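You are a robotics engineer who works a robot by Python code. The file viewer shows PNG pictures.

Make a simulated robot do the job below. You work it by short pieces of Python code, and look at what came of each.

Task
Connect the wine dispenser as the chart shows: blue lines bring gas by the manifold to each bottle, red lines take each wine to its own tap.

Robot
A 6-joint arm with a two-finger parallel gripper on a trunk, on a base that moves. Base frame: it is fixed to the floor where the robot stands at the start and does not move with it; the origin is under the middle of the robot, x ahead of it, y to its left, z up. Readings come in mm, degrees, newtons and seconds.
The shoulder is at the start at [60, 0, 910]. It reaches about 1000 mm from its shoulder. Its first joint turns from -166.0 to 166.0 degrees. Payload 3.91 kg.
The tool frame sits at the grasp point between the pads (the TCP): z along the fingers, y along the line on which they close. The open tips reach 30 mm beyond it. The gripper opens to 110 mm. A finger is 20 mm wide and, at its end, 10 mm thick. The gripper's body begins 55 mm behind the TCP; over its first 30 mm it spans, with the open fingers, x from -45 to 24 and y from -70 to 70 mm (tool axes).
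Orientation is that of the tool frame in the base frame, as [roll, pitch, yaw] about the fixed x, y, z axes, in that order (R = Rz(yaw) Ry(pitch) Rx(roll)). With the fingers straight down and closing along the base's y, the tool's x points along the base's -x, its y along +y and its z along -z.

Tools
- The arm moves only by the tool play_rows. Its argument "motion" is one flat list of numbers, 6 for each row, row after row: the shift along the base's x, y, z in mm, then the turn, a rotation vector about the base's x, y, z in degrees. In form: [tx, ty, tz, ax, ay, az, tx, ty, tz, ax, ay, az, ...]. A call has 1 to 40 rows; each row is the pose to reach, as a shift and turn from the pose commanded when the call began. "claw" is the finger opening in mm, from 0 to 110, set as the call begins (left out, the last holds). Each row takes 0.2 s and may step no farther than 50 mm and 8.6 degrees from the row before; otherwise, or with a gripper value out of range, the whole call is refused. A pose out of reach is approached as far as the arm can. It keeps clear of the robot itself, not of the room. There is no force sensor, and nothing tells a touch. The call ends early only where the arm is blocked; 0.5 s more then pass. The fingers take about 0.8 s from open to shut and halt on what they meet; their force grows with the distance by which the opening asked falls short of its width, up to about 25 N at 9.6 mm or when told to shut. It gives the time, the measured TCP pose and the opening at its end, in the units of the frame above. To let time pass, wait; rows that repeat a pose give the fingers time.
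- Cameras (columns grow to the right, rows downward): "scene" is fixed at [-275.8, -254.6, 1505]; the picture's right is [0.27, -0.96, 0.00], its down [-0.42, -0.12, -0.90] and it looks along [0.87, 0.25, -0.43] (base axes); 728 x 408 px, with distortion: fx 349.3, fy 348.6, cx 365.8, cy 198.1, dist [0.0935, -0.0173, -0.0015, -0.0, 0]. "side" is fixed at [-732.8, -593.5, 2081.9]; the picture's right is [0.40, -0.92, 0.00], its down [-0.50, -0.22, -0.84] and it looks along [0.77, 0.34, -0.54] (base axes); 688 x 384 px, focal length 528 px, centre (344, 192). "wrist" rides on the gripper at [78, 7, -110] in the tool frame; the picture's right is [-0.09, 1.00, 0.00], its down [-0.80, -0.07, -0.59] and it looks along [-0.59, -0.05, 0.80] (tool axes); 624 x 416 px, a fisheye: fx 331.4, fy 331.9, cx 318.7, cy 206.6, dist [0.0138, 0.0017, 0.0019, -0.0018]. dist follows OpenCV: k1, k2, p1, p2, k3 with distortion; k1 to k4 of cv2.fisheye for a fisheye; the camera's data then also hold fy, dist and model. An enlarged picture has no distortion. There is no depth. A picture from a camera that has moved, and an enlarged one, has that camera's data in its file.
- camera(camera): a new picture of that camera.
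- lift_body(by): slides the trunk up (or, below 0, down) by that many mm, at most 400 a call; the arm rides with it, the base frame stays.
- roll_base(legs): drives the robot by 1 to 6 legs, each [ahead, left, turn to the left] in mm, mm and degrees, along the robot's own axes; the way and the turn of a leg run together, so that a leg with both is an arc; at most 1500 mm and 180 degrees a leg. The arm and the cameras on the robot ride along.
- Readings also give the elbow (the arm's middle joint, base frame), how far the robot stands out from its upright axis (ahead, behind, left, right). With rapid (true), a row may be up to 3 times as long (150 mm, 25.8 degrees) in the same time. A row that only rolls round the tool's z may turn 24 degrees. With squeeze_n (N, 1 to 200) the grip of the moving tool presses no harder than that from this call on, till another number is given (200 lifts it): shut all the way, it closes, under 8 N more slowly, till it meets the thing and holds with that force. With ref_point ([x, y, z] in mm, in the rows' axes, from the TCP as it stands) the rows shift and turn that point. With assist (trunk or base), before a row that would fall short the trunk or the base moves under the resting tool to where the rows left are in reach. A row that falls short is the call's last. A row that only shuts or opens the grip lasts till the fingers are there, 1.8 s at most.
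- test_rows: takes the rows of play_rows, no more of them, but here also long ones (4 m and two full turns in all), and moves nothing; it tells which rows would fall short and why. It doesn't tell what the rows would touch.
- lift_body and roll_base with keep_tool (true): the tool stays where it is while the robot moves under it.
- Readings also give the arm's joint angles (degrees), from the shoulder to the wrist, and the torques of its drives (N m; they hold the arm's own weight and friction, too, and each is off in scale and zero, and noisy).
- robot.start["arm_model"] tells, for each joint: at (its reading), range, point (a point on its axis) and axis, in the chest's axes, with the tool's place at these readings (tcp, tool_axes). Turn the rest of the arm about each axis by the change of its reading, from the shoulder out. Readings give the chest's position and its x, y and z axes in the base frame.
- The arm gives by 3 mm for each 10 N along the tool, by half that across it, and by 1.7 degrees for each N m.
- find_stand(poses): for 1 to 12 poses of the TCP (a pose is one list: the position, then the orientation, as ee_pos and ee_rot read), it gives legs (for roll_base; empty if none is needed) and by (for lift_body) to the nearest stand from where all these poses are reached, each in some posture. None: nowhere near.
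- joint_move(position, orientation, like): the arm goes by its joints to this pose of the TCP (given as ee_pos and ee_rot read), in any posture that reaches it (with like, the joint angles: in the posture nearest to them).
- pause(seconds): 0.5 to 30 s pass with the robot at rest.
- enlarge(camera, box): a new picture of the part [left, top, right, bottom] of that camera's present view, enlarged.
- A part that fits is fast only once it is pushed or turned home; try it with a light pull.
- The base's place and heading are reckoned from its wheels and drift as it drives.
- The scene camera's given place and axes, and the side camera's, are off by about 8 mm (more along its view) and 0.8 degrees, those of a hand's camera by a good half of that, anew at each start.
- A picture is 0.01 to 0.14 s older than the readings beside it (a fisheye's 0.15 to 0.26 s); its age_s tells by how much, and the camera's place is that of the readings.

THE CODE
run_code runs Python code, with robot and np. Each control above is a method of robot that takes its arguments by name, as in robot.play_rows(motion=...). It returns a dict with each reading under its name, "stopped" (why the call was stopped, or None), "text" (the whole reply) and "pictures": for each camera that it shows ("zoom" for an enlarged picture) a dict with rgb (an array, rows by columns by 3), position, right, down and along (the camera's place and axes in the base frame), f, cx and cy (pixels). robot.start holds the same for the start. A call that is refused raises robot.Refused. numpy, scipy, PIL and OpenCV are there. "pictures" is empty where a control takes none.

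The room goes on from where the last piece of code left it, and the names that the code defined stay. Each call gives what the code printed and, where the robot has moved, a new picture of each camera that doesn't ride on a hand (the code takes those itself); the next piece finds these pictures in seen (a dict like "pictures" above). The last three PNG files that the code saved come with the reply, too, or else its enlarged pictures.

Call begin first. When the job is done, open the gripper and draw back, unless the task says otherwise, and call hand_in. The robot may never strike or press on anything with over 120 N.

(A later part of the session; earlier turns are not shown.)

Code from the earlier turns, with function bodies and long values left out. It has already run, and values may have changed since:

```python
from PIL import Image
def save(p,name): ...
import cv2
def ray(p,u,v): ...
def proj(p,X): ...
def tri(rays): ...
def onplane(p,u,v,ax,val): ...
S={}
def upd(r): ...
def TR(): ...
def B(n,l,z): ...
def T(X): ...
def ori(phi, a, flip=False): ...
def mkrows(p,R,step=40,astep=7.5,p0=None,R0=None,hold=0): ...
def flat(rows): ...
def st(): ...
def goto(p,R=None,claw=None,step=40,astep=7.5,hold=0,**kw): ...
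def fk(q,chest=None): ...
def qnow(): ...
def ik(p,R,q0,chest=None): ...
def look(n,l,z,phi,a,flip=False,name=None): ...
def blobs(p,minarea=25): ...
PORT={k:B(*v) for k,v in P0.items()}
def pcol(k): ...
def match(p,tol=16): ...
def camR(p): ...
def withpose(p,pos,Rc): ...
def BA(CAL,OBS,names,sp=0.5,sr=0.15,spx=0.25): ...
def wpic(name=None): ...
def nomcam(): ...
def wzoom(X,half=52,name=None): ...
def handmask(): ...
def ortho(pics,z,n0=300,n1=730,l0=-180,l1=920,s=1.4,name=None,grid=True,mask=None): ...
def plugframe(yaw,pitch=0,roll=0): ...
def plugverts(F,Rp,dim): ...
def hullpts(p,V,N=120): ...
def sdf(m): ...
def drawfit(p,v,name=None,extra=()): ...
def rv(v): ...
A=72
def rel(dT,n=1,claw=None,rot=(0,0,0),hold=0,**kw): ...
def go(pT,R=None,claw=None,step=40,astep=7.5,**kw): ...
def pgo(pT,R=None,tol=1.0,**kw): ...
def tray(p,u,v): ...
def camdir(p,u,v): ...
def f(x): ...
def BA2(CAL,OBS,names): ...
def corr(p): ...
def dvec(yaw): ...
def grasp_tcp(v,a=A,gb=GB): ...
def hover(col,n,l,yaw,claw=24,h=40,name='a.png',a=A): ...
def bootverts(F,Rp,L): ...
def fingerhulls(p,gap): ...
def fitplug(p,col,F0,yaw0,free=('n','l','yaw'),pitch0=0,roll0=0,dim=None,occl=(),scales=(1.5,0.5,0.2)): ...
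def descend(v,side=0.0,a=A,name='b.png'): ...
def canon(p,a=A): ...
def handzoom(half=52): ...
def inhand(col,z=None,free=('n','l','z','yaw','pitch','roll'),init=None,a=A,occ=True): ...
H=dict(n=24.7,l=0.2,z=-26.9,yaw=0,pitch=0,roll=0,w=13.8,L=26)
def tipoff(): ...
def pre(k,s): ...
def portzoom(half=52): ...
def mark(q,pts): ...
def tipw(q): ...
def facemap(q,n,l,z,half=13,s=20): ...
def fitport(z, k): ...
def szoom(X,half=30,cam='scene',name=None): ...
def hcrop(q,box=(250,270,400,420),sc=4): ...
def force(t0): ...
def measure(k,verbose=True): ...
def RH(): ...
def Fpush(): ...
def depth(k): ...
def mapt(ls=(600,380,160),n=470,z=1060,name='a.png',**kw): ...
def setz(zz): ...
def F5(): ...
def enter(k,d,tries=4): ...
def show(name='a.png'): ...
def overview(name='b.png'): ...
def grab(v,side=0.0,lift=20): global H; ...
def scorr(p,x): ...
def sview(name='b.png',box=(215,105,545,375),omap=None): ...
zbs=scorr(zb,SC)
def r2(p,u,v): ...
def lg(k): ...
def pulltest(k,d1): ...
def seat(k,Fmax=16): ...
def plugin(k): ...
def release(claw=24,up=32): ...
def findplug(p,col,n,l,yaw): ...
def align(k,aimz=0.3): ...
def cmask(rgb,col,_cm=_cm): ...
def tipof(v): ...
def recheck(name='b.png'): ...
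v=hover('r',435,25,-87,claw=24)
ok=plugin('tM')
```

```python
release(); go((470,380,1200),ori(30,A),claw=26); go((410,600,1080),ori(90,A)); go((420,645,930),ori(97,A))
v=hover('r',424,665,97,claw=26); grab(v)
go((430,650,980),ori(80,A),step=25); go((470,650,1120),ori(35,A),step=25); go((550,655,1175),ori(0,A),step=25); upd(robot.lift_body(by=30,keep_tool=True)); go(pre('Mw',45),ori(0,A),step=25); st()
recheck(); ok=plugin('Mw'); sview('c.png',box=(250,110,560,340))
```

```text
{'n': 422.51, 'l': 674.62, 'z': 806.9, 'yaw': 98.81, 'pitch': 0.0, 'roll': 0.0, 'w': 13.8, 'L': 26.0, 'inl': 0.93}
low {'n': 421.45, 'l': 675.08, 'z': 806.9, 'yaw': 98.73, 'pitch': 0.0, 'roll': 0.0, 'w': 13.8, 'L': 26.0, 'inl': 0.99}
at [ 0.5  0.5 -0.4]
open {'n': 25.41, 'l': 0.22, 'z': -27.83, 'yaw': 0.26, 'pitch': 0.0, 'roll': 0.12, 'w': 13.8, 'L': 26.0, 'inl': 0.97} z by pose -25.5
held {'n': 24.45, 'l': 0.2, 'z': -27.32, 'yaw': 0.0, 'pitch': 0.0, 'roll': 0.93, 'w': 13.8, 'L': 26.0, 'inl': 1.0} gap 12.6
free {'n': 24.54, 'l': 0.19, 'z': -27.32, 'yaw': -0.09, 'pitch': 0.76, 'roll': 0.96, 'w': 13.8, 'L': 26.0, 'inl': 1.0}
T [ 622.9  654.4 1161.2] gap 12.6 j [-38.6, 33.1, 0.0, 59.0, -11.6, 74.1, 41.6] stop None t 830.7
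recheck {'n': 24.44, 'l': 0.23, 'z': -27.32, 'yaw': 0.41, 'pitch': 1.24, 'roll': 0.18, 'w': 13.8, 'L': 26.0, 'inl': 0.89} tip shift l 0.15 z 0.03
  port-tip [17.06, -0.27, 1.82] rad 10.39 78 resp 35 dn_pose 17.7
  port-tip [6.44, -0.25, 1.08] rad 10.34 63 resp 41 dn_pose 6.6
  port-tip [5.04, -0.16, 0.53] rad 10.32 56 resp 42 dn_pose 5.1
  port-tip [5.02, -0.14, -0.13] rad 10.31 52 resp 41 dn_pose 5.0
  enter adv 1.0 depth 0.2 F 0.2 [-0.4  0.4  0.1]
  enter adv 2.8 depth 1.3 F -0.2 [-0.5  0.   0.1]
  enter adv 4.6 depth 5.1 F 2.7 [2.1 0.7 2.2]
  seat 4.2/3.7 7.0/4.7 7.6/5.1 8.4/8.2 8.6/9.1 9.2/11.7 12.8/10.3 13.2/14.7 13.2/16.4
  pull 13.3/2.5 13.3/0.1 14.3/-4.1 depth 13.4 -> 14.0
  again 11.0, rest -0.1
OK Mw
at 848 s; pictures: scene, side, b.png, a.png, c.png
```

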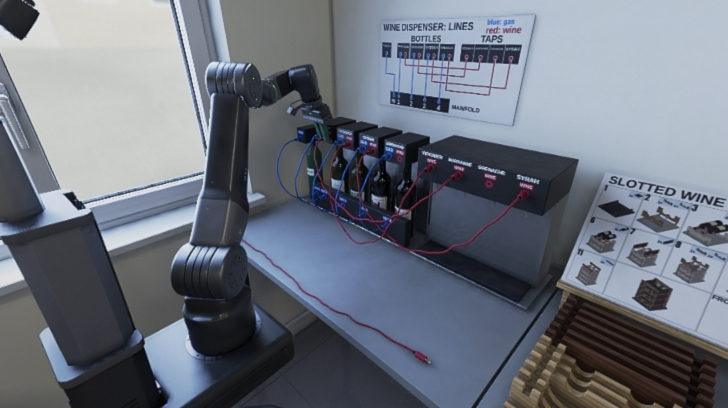

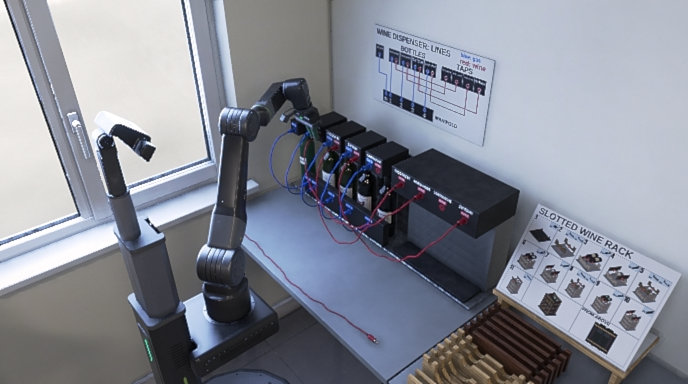

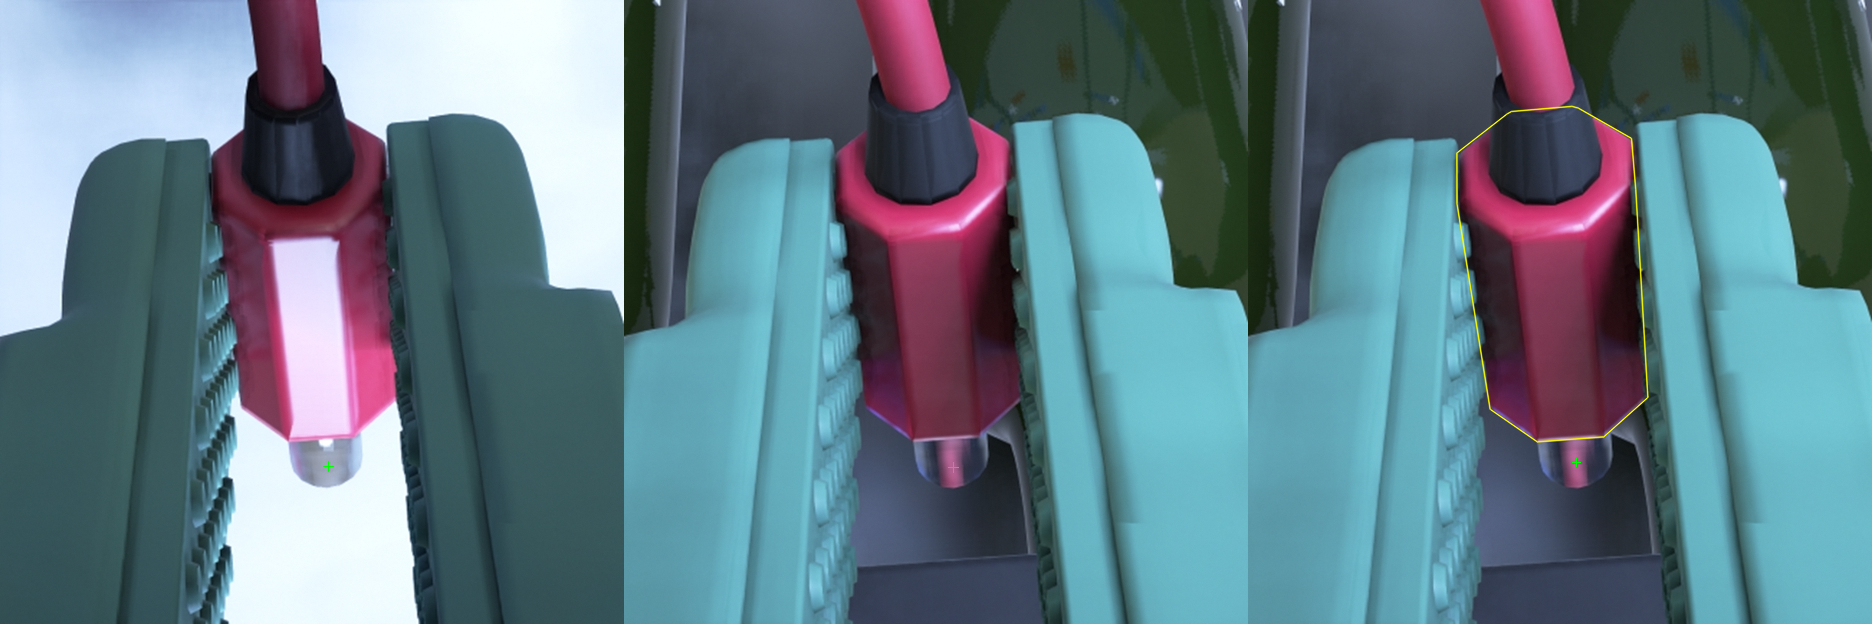

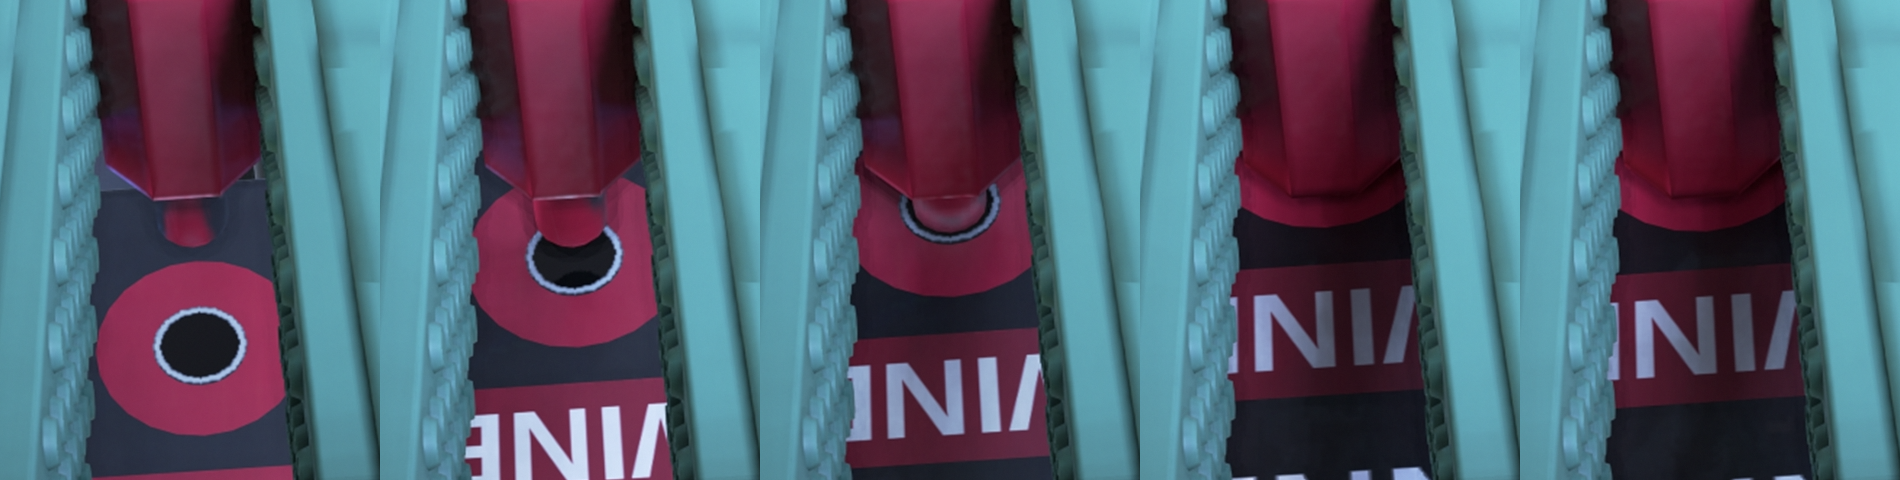

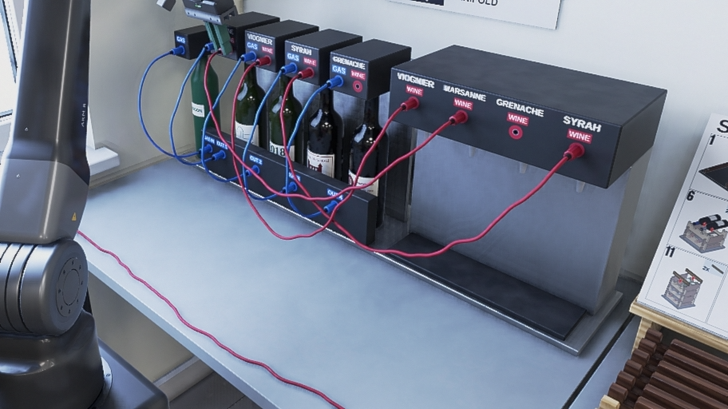

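```python
release(claw=22); go((480,450,1200),ori(-10,A),claw=26); go((400,120,1080),ori(-60,A)); go((380,0,930),ori(-86,A))
v=hover('r',386,-27,-86,claw=26); grab(v)
go((470,-30,900),ori(-75,A),step=20); go((500,-30,1060),ori(-65,A),step=20); go((520,-10,1160),ori(-50,A),step=20); go((570,12,1175),ori(-5,A),step=25); go(pre('tG',45),ori(0,A),step=25); st()
recheck(); ok=plugin('tG'); sview(None,box=(220,150,470,320),omap='c.png')
```

```text
{'n': 384.88, 'l': -38.62, 'z': 806.9, 'yaw': -85.92, 'pitch': 0.0, 'roll': 0.0, 'w': 13.8, 'L': 26.0, 'inl': 0.99}
low {'n': 385.13, 'l': -36.78, 'z': 806.9, 'yaw': -85.8, 'pitch': 0.0, 'roll': 0.0, 'w': 13.8, 'L': 26.0, 'inl': 0.82}
at [-0.7  0.   1.6]
open {'n': 25.94, 'l': 0.6, 'z': -28.27, 'yaw': 0.07, 'pitch': 0.0, 'roll': 1.04, 'w': 13.8, 'L': 26.0, 'inl': 1.0} z by pose -27.4
held {'n': 25.19, 'l': 0.29, 'z': -28.06, 'yaw': 0.0, 'pitch': 0.0, 'roll': 0.16, 'w': 13.8, 'L': 26.0, 'inl': 1.0} gap 12.7
free {'n': 25.29, 'l': 0.39, 'z': -28.06, 'yaw': 0.48, 'pitch': 0.52, 'roll': 1.14, 'w': 13.8, 'L': 26.0, 'inl': 1.0}
T [ 623.9   11.6 1160.3] gap 12.7 j [30.9, 34.8, 0.0, 52.8, 9.2, 76.3, -30.6] stop None t 873.8
recheck {'n': 25.52, 'l': 0.11, 'z': -28.06, 'yaw': -0.62, 'pitch': 1.29, 'roll': 0.22, 'w': 13.8, 'L': 26.0, 'inl': 0.9} tip shift l -0.53 z 0.35
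  port-tip [20.23, 0.55, 1.48] rad 10.30 91 resp 60 dn_pose 20.1
  port-tip [7.24, 0.11, -0.85] rad 10.31 65 resp 60 dn_pose 7.2
  port-tip [5.17, 0.62, -0.54] rad 10.27 58 resp 59 dn_pose 4.8
  port-tip [3.82, 0.23, 0.68] rad 10.25 47 resp 65 dn_pose 3.3
  port-tip [3.82, -0.15, -0.05] rad 10.25 47 resp 64 dn_pose 3.2
  enter adv 1.0 depth 0.7 F -0.2 [-0.1  0.6  0.4]
  enter adv 2.8 depth 3.1 F 2.6 [ 1.8 -0.3  3.1]
  enter adv 4.6 depth 4.2 F 4.3 [ 3.5 -0.9  2.7]
  seat 6.9/4.2 6.1/5.8 8.0/8.6 9.6/13.3 9.7/13.3 12.6/9.6 13.1/14.3 13.3/16.7
  pull 12.4/-1.1 12.4/-3.0 depth 12.9 -> 12.6
  again 13.4, rest 0.2
OK tG
at 891 s; pictures: scene, side, b.png, a.png, c.png
```

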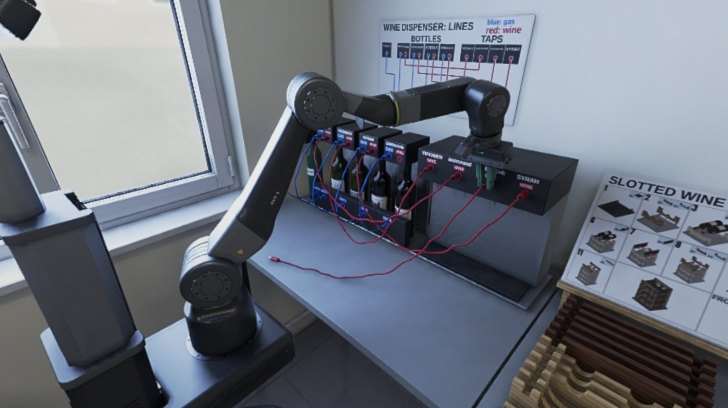

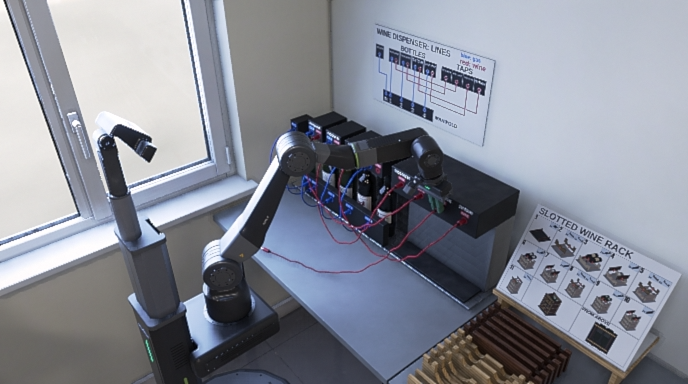

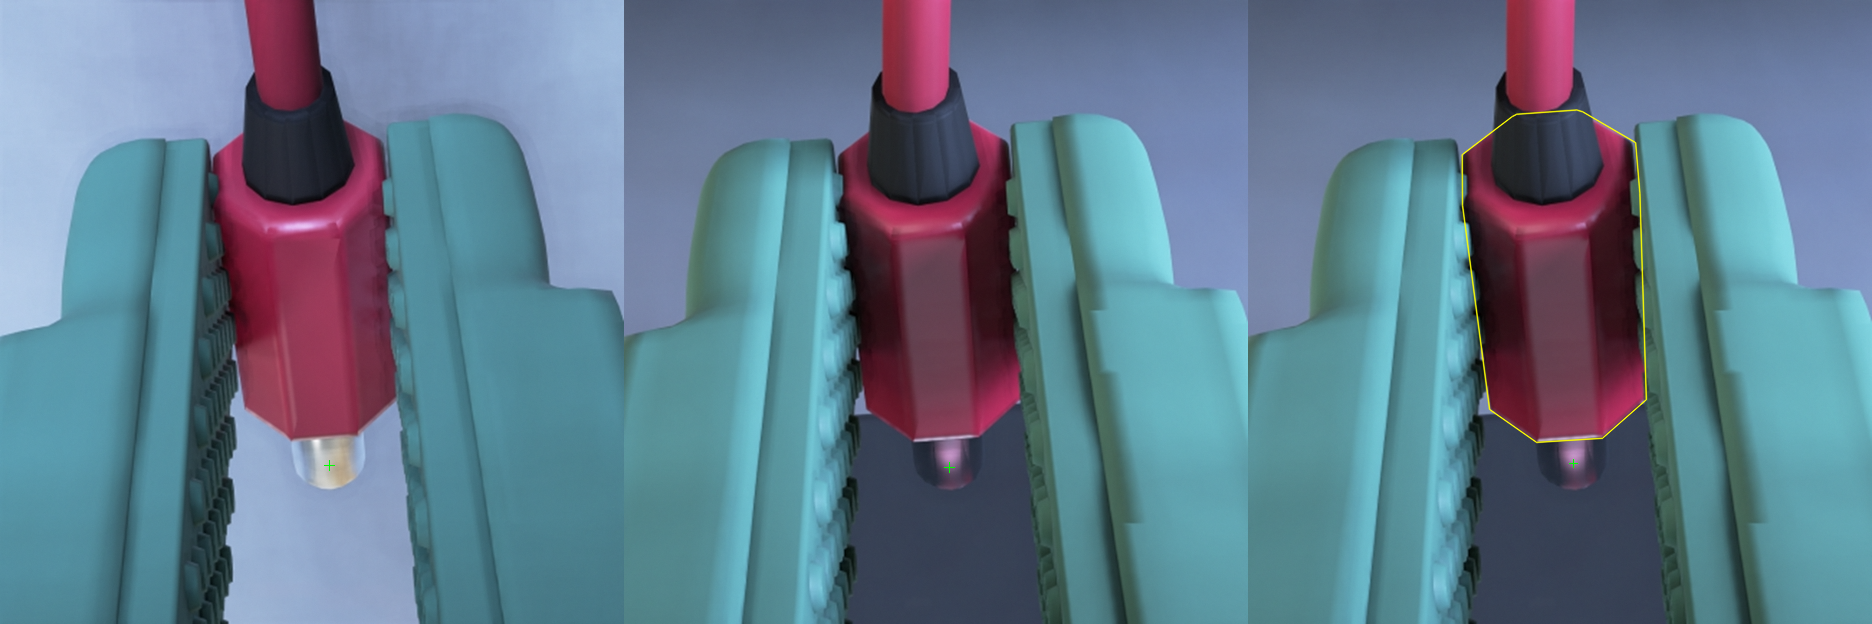

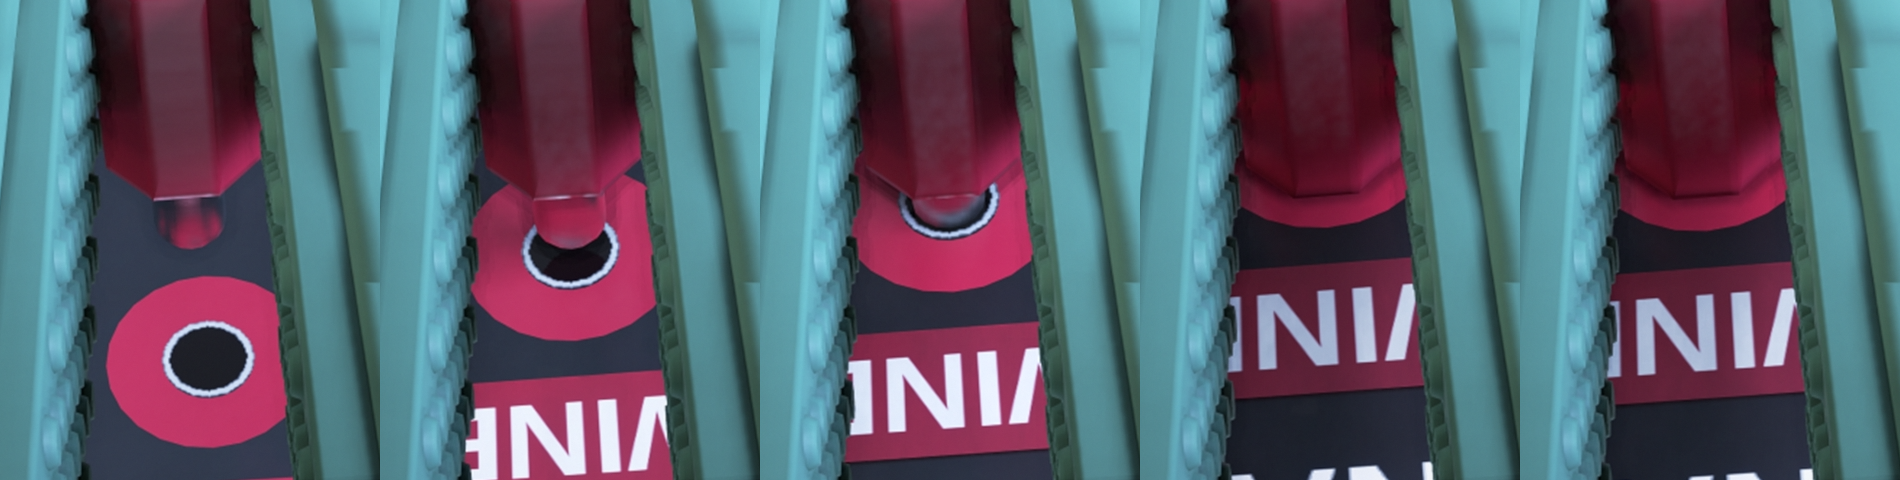

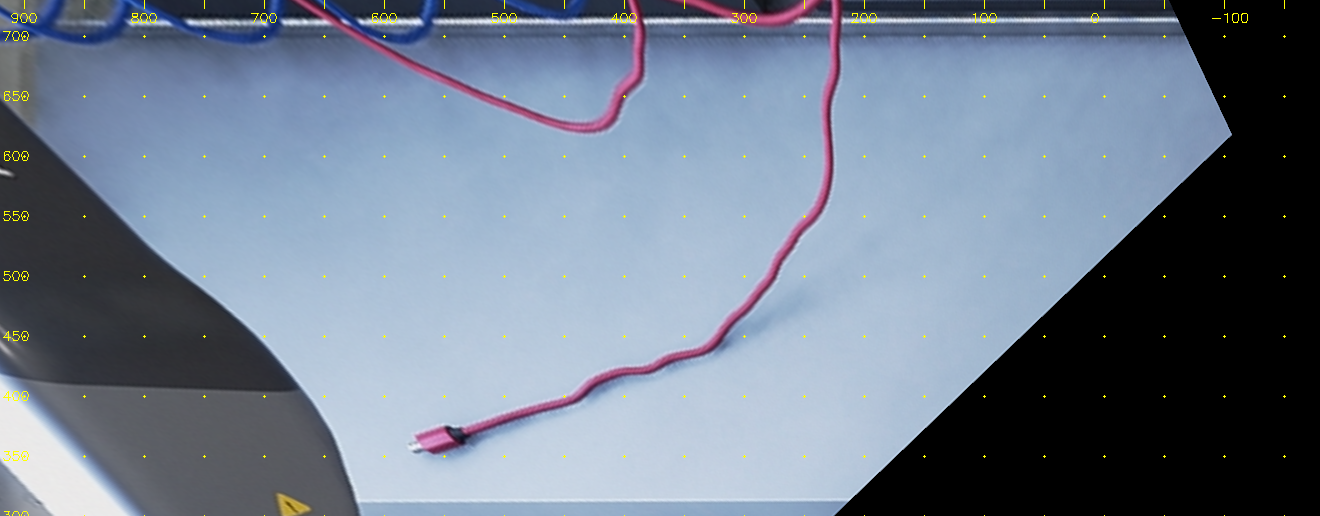

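```python
release(); go((480,250,1200),ori(30,A),claw=26); go((400,500,1090),ori(90,A)); upd(robot.lift_body(by=-60,keep_tool=True)); go((365,540,930),ori(106,A))
v=hover('r',362,555,106,claw=26); grab(v); st()
go((400,500,970),ori(85,A),step=25); go((460,400,1110),ori(40,A),step=25); go((550,315,1175),ori(0,A),step=25); go(pre('Gw',45),ori(0,A),step=25); st()
recheck(); ok=plugin('Gw'); sview('c.png',box=(250,110,560,340))
```

```text
{'n': 357.67, 'l': 563.34, 'z': 806.9, 'yaw': 107.55, 'pitch': 0.0, 'roll': 0.0, 'w': 13.8, 'L': 26.0, 'inl': 0.97}
low {'n': 358.57, 'l': 561.88, 'z': 806.9, 'yaw': 107.41, 'pitch': 0.0, 'roll': 0.0, 'w': 13.8, 'L': 26.0, 'inl': 0.85}
at [ 0.4 -1.3 -1.3]
open {'n': 26.35, 'l': 0.08, 'z': -27.13, 'yaw': 0.41, 'pitch': 0.0, 'roll': 0.55, 'w': 13.8, 'L': 26.0, 'inl': 1.0} z by pose -24.6
held {'n': 26.5, 'l': 0.13, 'z': -26.58, 'yaw': 0.0, 'pitch': 0.0, 'roll': 1.39, 'w': 13.8, 'L': 26.0, 'inl': 1.0} gap 12.9
free {'n': 26.64, 'l': 0.1, 'z': -26.58, 'yaw': -0.31, 'pitch': 0.96, 'roll': 0.49, 'w': 13.8, 'L': 26.0, 'inl': 1.0}
T [365.4 539.7 853.4] gap 12.9 j [-33.5, 25.0, 0.0, 114.0, 27.9, 38.7, -94.4] stop None t 909.6
T [ 619.4  309.8 1155.9] gap 12.9 j [-2.2, 19.4, 0.0, 67.9, -1.2, 74.6, 3.7] stop None t 917.0
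recheck {'n': 26.83, 'l': 0.29, 'z': -26.58, 'yaw': 0.49, 'pitch': 2.52, 'roll': 0.65, 'w': 13.8, 'L': 26.0, 'inl': 0.95} tip shift l 0.36 z 0.49
  port-tip [18.5, 0.4, 1.38] rad 10.34 89 resp 57 dn_pose 18.7
  port-tip [5.52, 1.35, -0.39] rad 10.36 51 resp 62 dn_pose 5.8
  port-tip [4.13, 0.64, -0.85] rad 10.31 40 resp 55 dn_pose 4.0
  port-tip [4.2, 0.64, -0.88] rad 10.30 40 resp 55 dn_pose 4.1
  port-tip [4.4, -1.06, -0.07] rad 10.24 44 resp 53 dn_pose 3.8
  port-tip [4.62, -1.01, -0.22] rad 10.22 43 resp 56 dn_pose 3.8
  port-tip [3.85, -0.24, -0.18] rad 10.28 47 resp 54 dn_pose 3.6
  enter adv 1.0 depth 2.3 F -0.4 [-0.2 -0.6 -0.8]
  enter adv 2.8 depth 3.2 F 1.7 [1.5 1.7 0.1]
  enter adv 4.6 depth 3.8 F 3.5 [2.7 3.  1.4]
  seat 8.3/3.7 8.9/5.0 9.5/9.6 9.8/11.8 10.4/14.7 12.8/10.9 14.3/14.1 14.3/18.9
  pull 14.4/-3.8 depth 14.7 -> 15.0
  again 13.3, rest -1.3
OK Gw
at 936 s; pictures: scene, side, b.png, a.png, c.png
```

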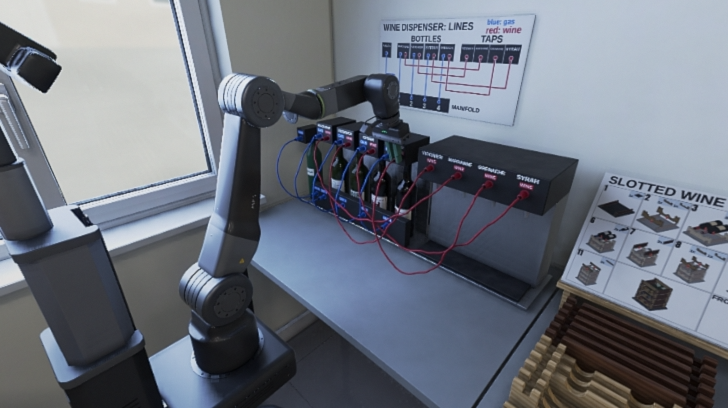

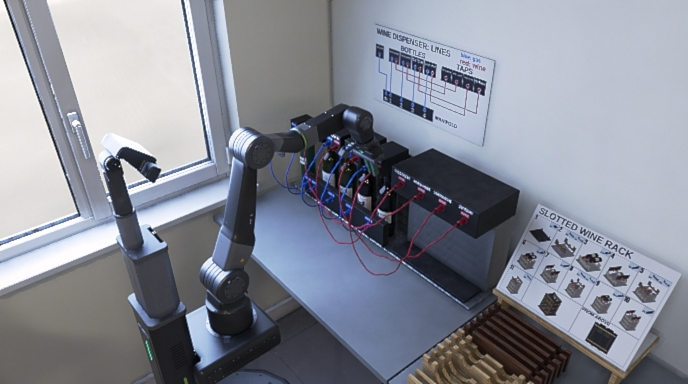

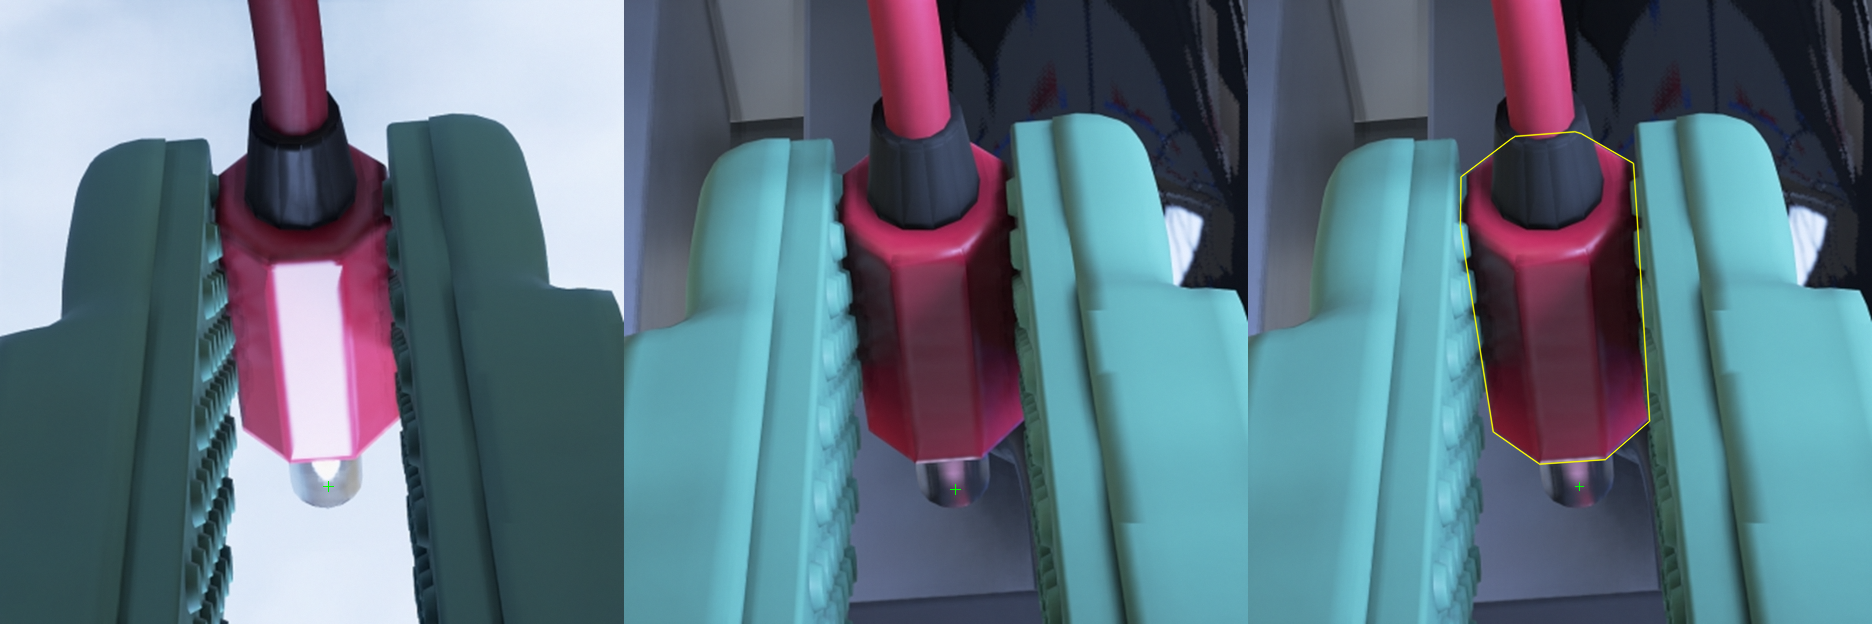

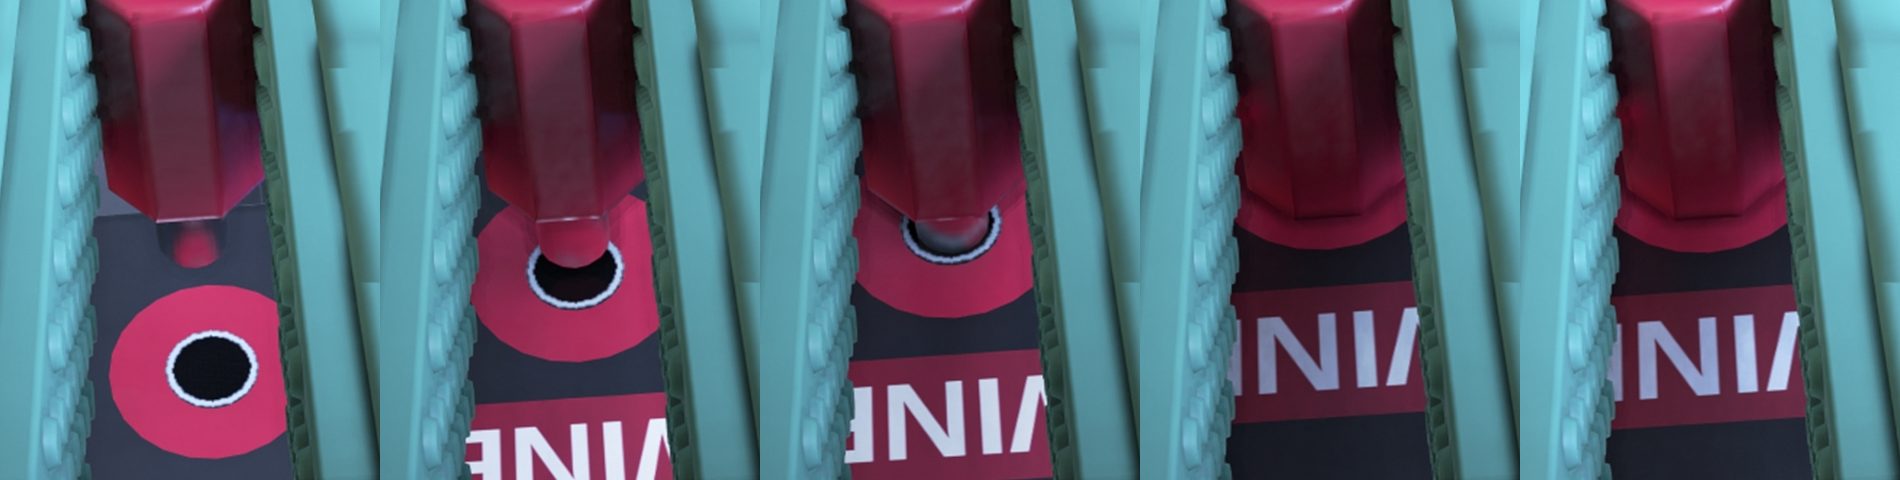

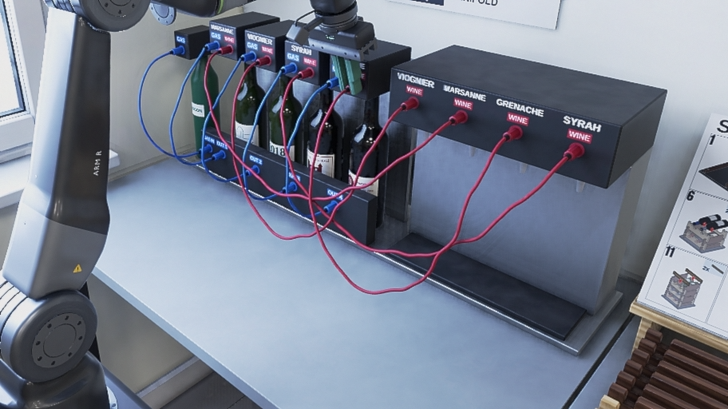

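```python
release(claw=22); go((560,320,1240),ori(0,A),claw=110); upd(robot.lift_body(by=130,keep_tool=True))
tiles={}
for l,ks in [(-30,['tS','tG']),(150,['tM','tV']),(335,['Gw','Gg']),(450,['Sw','Sg']),(565,['Vw','Vg']),(680,['Mw','Mg']),(790,['A'])]:
    go((640 if l<750 else 620,l,1235 if l<750 else 1200),ori(0,78)); upd(robot.pause(seconds=0.5))
    for k in ks:
        X=PORT[k]-B(10,0,0); z=wzoom(X); u,v_=proj(z,X); u=int(np.clip(u,150,474)); v_=int(np.clip(v_,150,474))
        t=np.ascontiguousarray(z['rgb'][v_-150:v_+150,u-150:u+150][::-1,::-1]); cv2.putText(t,k,(5,20),0,0.7,(255,255,0),2); tiles[k]=t
L=[tiles[k] for k in ['A','Mg','Mw','Vg','Vw','Sg','Sw','Gg','Gw','tV','tM','tG','tS']]+[np.zeros((300,300,3),np.uint8)]*2
Image.fromarray(np.vstack([np.hstack(L[i:i+5]) for i in (0,5,10)])).save('a.png')
```

```text
at 958 s; pictures: scene, side, a.png
```

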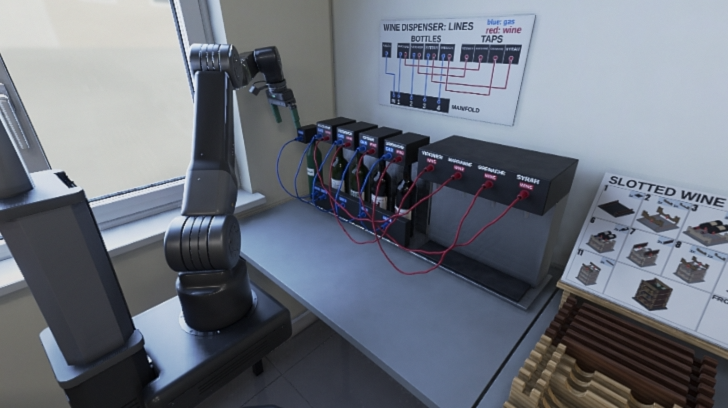

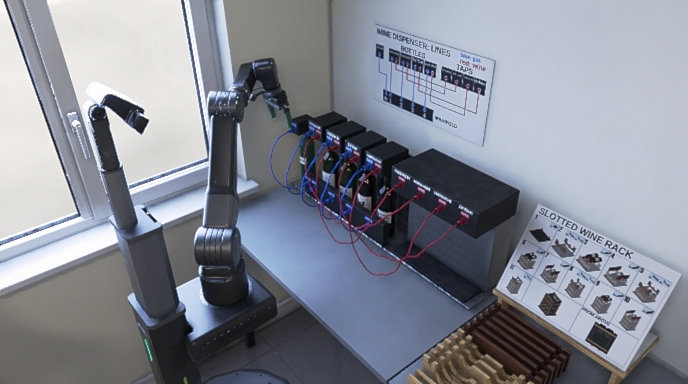

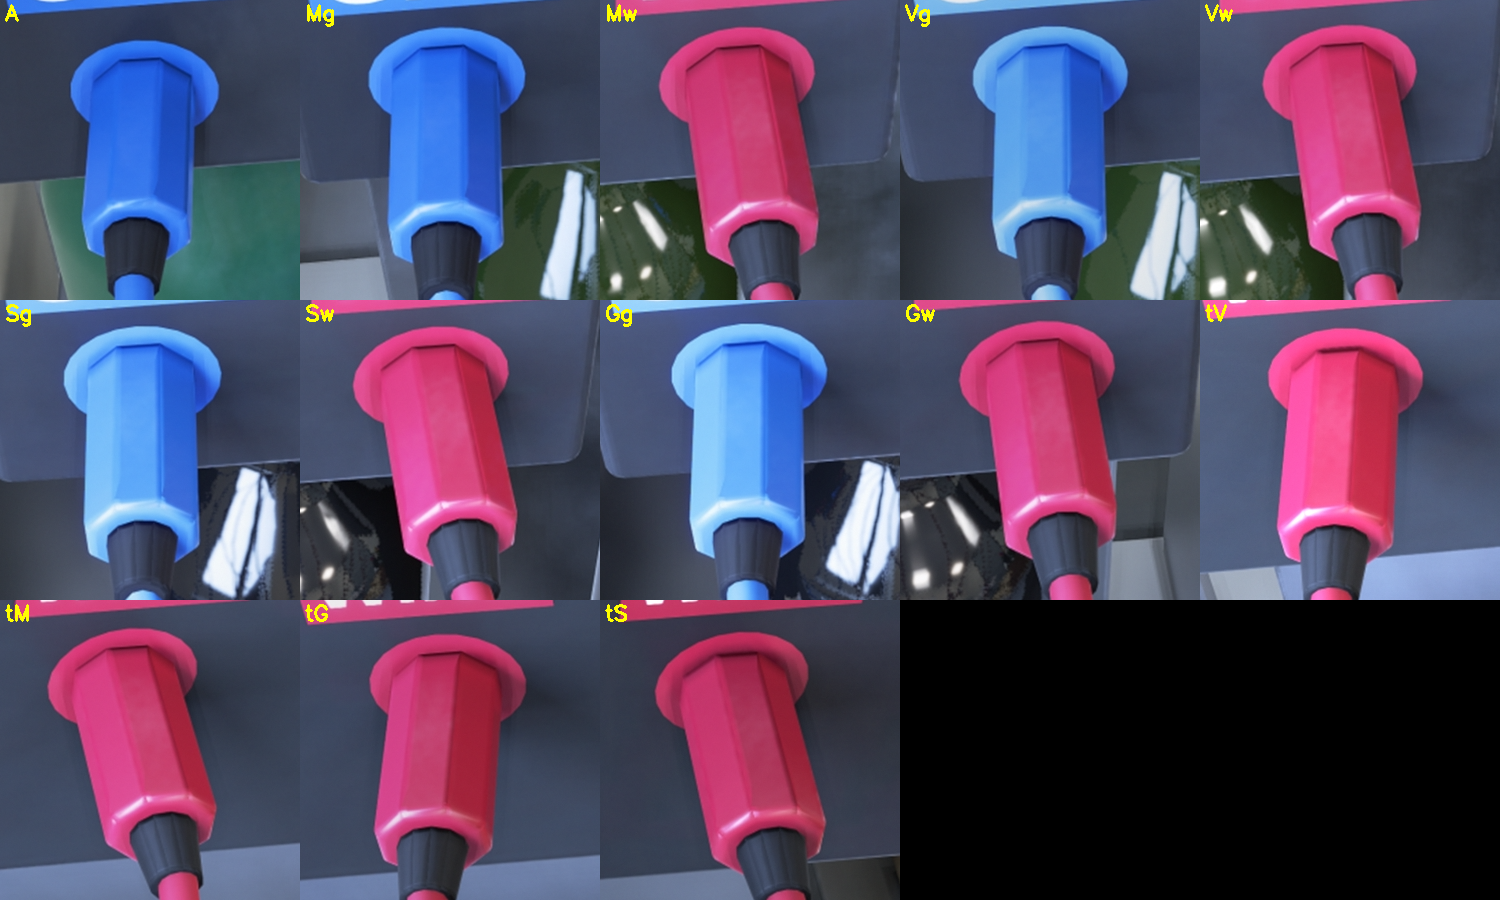

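```python
o,d=ray(zbs,509,118); o=T(o); d=T(d); print('box top',o+d*(705.6-o[0])/d[0])
go((580,600,1250),ori(0,80)); go((600,250,1260),ori(0,88))
L=[]
for k in ['tV','tM','tG','tS']:
    go((660,T(PORT[k])[1]-4,1245),ori(0,88)); upd(robot.pause(seconds=0.5))
    X=PORT[k]-B(10,0,0); z=wzoom(X); u,v_=proj(z,X); u=int(np.clip(u,150,474)); v_=int(np.clip(v_,150,474))
    t=cv2.resize(np.ascontiguousarray(z['rgb'][v_-150:v_+150,u-110:u+110][::-1,::-1]),None,fx=2,fy=2,interpolation=cv2.INTER_CUBIC); cv2.putText(t,k,(5,20),0,0.7,(255,255,0),2); L.append(t)
Image.fromarray(np.hstack(L)).save('a.png'); st()
```

```text
box top [ 705.6  242.2 1180.3]
T [ 661.3  -77.6 1247.5] gap 110.0 j [33.2, 60.1, 0.0, 4.8, 1.0, 113.2, -31.4] stop None t 968.9
at 969 s; pictures: scene, side, a.png
```

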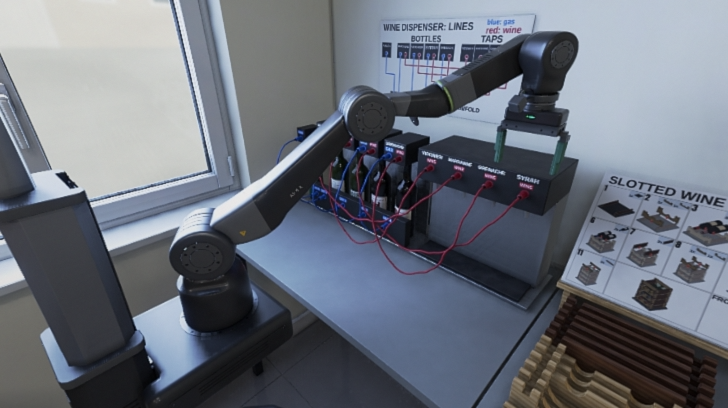

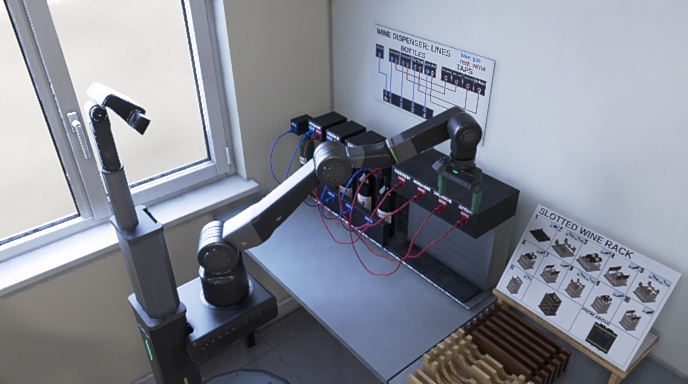

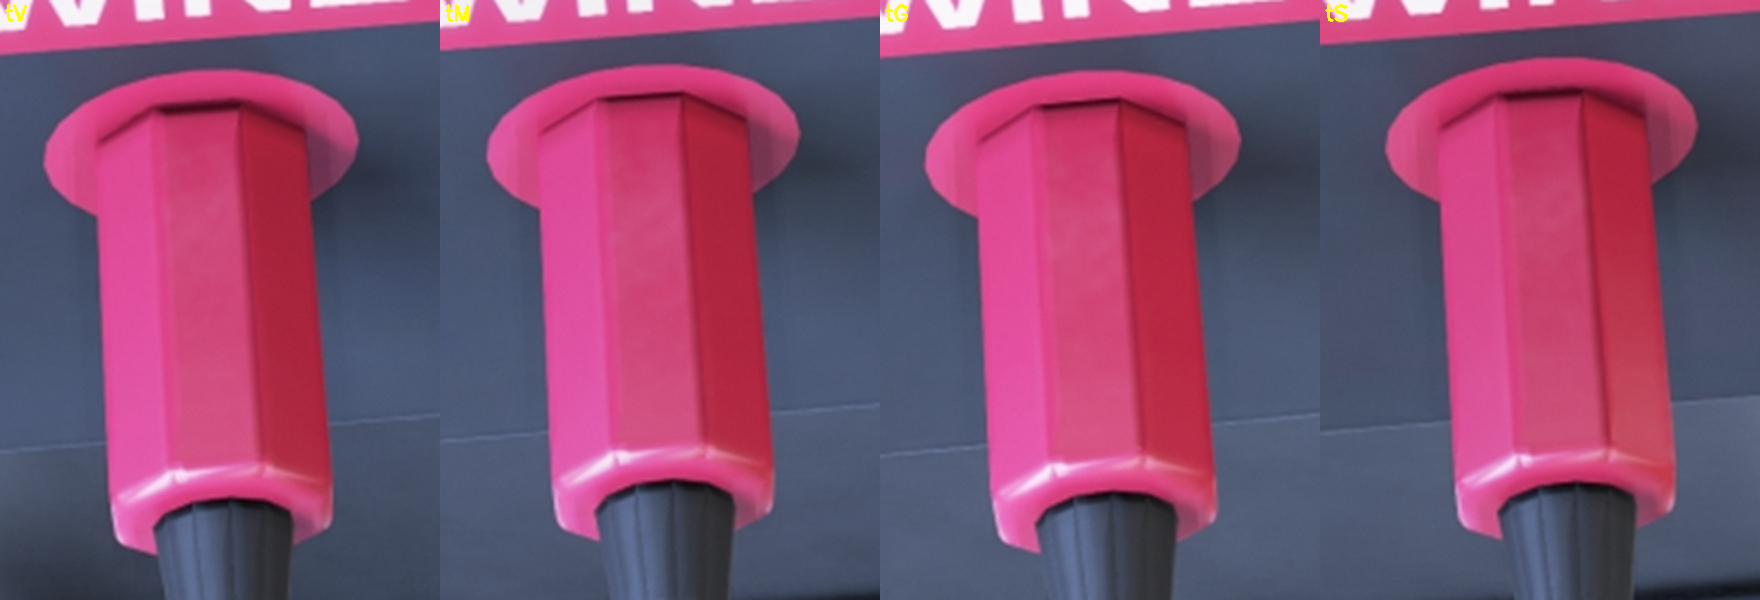

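```python
def repress(k):
    global H
    H=dict(n=26.0,l=0.2,z=-27.0,yaw=0,pitch=0,roll=0,w=13.8,L=26,col='r')
    tp=pre(k,-13)
    go(tp+[-40,0,60],ori(0,A),claw=28); pgo(tp+[-5,0,24],ori(0,A),tol=1.5); rel(tp+[-1,0,0]-T(S['p']),n=3)
    for i in range(3):
        upd(robot.pause(seconds=0.5)); hz=handzoom(); v,im=inhand('r',hz,free=('n','l'),init=dict(H,pitch=3)); print(rv(v))
        if abs(v['l']-0.2)<0.6: break
        rel((0,0.8*(v['l']-0.2),0))
    S['t0']=np.array(S['r']['joint torques']); S['ims']=[portzoom()['rgb']]
    rel((0,0,0),claw=0,hold=3); print('closed',S['r']['finger_gap'],Fpush())
    for i in range(6):
        rel((2,0,0))
        if F5()>11: break
    print('push',Fpush()); upd(robot.pause(seconds=0.5)); S['ims'].append(portzoom()['rgb'])
    rel((0,0,0),n=2,rot=B(0,2.5,0),ref_point=[float(x) for x in B(26,0,-27)]); print('tilted',Fpush())
    for i in range(4):
        if F5()>15: break
        rel((1.5,0,0))
    print('push',Fpush()); upd(robot.pause(seconds=0.5)); S['ims'].append(portzoom()['rgb'])
    rel((-F5()/2.1,0,0),n=2); log=[]
    for i in range(8):
        if F5()<-5: break
        rel((-1.0,0,0)); log.append('%.1f'%F5())
    print('pull',*log); upd(robot.pause(seconds=0.5)); S['ims'].append(portzoom()['rgb'])
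    rel((8,0,0),n=2); print('again %.1f'%F5()); rel((-F5()/2.1,0,0)); upd(robot.pause(seconds=0.5)); S['ims'].append(portzoom()['rgb'])
    show(); release()
go((600,-60,1240),ori(0,75))
repress('tS')
def topview(k):
    go((650,T(PORT[k])[1]-4,1240),ori(0,85),claw=60); upd(robot.pause(seconds=0.5))
    X=PORT[k]-B(10,0,0); z=wzoom(X); u,v_=proj(z,X); u=int(np.clip(u,150,474)); v_=int(np.clip(v_,150,474))
    t=cv2.resize(np.ascontiguousarray(z['rgb'][v_-150:v_+150,u-110:u+110][::-1,::-1]),None,fx=2,fy=2,interpolation=cv2.INTER_CUBIC); cv2.putText(t,k,(5,20),0,0.7,(255,255,0),2); return t
Image.fromarray(np.hstack([topview('tS'),topview('tG')])).save('b.png')
```

```text
{'n': 30.2, 'l': 0.17, 'z': -27.0, 'yaw': 0.0, 'pitch': 3.0, 'roll': 0.0, 'w': 13.8, 'L': 26.0, 'inl': 0.71}
closed 12.6 [ 0.9 -1.2  0.2]
push [14.8 -4.2  0.3]
tilted [15.4 -3.7  1.6]
push [15.4 -3.7  1.6]
pull -1.3 -0.8 -6.2
again 8.4
at 991 s; pictures: scene, side, a.png, b.png
```

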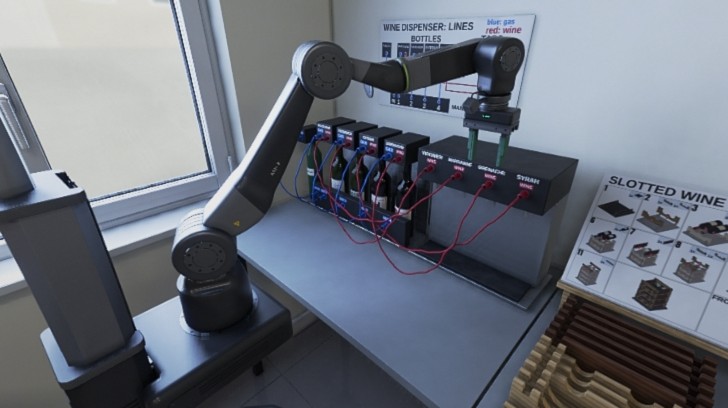

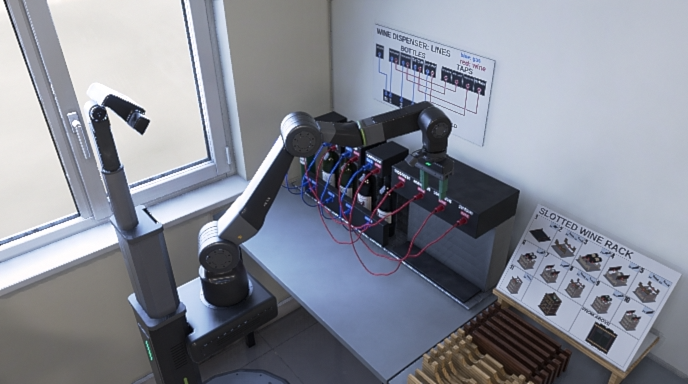

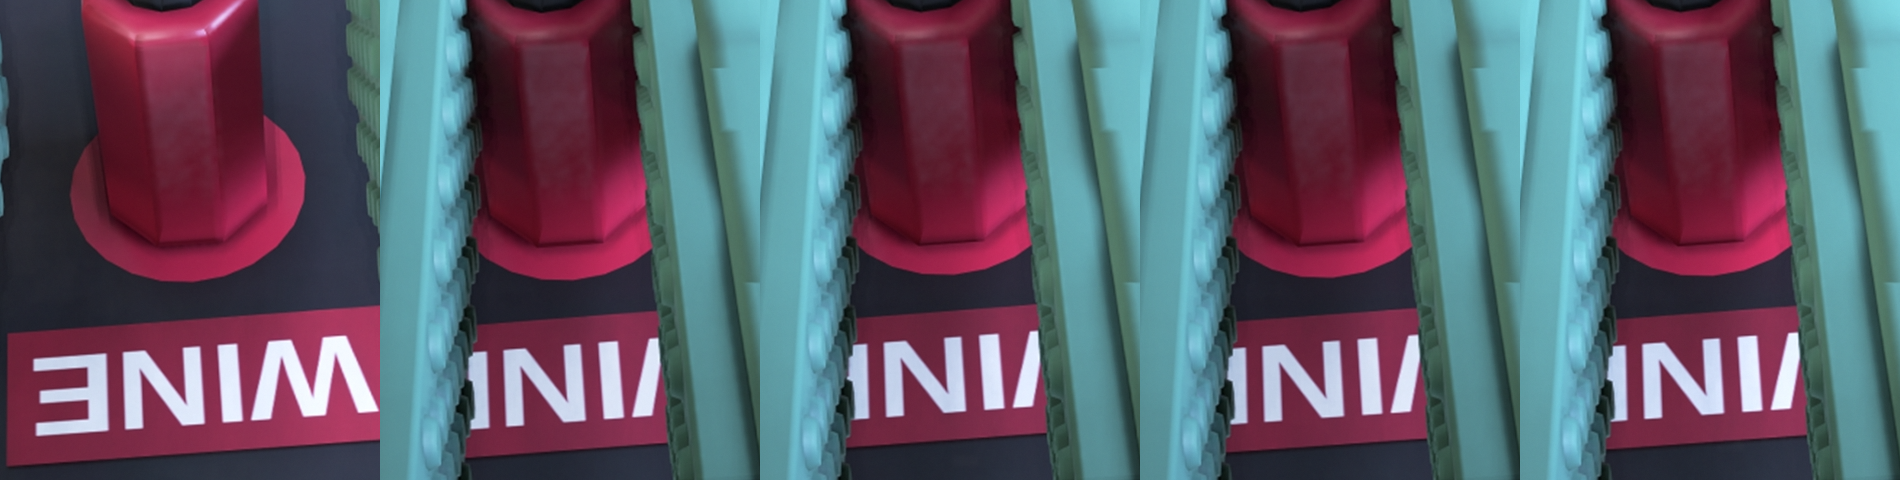

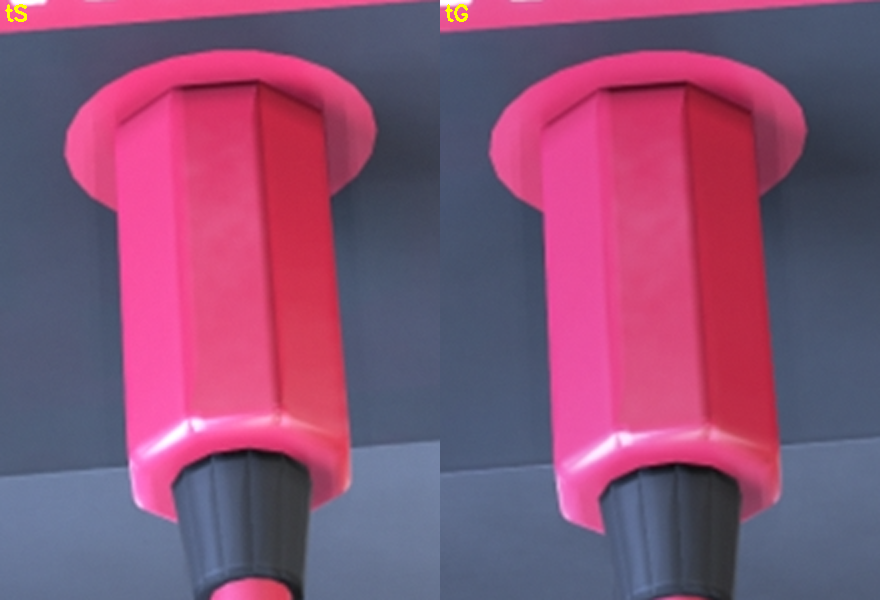

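```python
go((600,190,1240),ori(0,75))
repress('tV')
Image.fromarray(np.hstack([topview('tV'),topview('tM')])).save('b.png')
go((480,330,1230),ori(0,75),claw=110); upd(robot.lift_body(by=-100,keep_tool=True))
L=[]
for l,ks in [(400,['O4','O3']),(640,['O2','O1','IN'])]:
    go((450,l,1060),ori(0,68)); upd(robot.pause(seconds=0.5))
    for k in ks:
        X=PORT[k]-B(10,0,0); z=wzoom(X); u,v_=proj(z,X); u=int(np.clip(u,100,524)); v_=int(np.clip(v_,120,504))
        t=cv2.resize(np.ascontiguousarray(z['rgb'][v_-120:v_+120,u-90:u+90][::-1,::-1]),None,fx=2,fy=2,interpolation=cv2.INTER_CUBIC); cv2.putText(t,k,(5,20),0,0.7,(255,255,0),2); L.append(t)
Image.fromarray(np.hstack(L[::-1])).save('c.png')
```

```text
{'n': 27.12, 'l': 1.69, 'z': -27.0, 'yaw': 0.0, 'pitch': 3.0, 'roll': 0.0, 'w': 13.8, 'L': 26.0, 'inl': 0.72}
{'n': 27.19, 'l': 0.69, 'z': -27.0, 'yaw': 0.0, 'pitch': 3.0, 'roll': 0.0, 'w': 13.8, 'L': 26.0, 'inl': 0.72}
closed 12.7 [-0.   0.2 -0. ]
push [16.1 -0.8 -0.4]
tilted [16.5 -1.1  0.7]
push [16.5 -1.1  0.7]
pull -1.8 -4.3 -9.0
again 9.5
at 1023 s; pictures: scene, side, a.png, b.png, c.png
```

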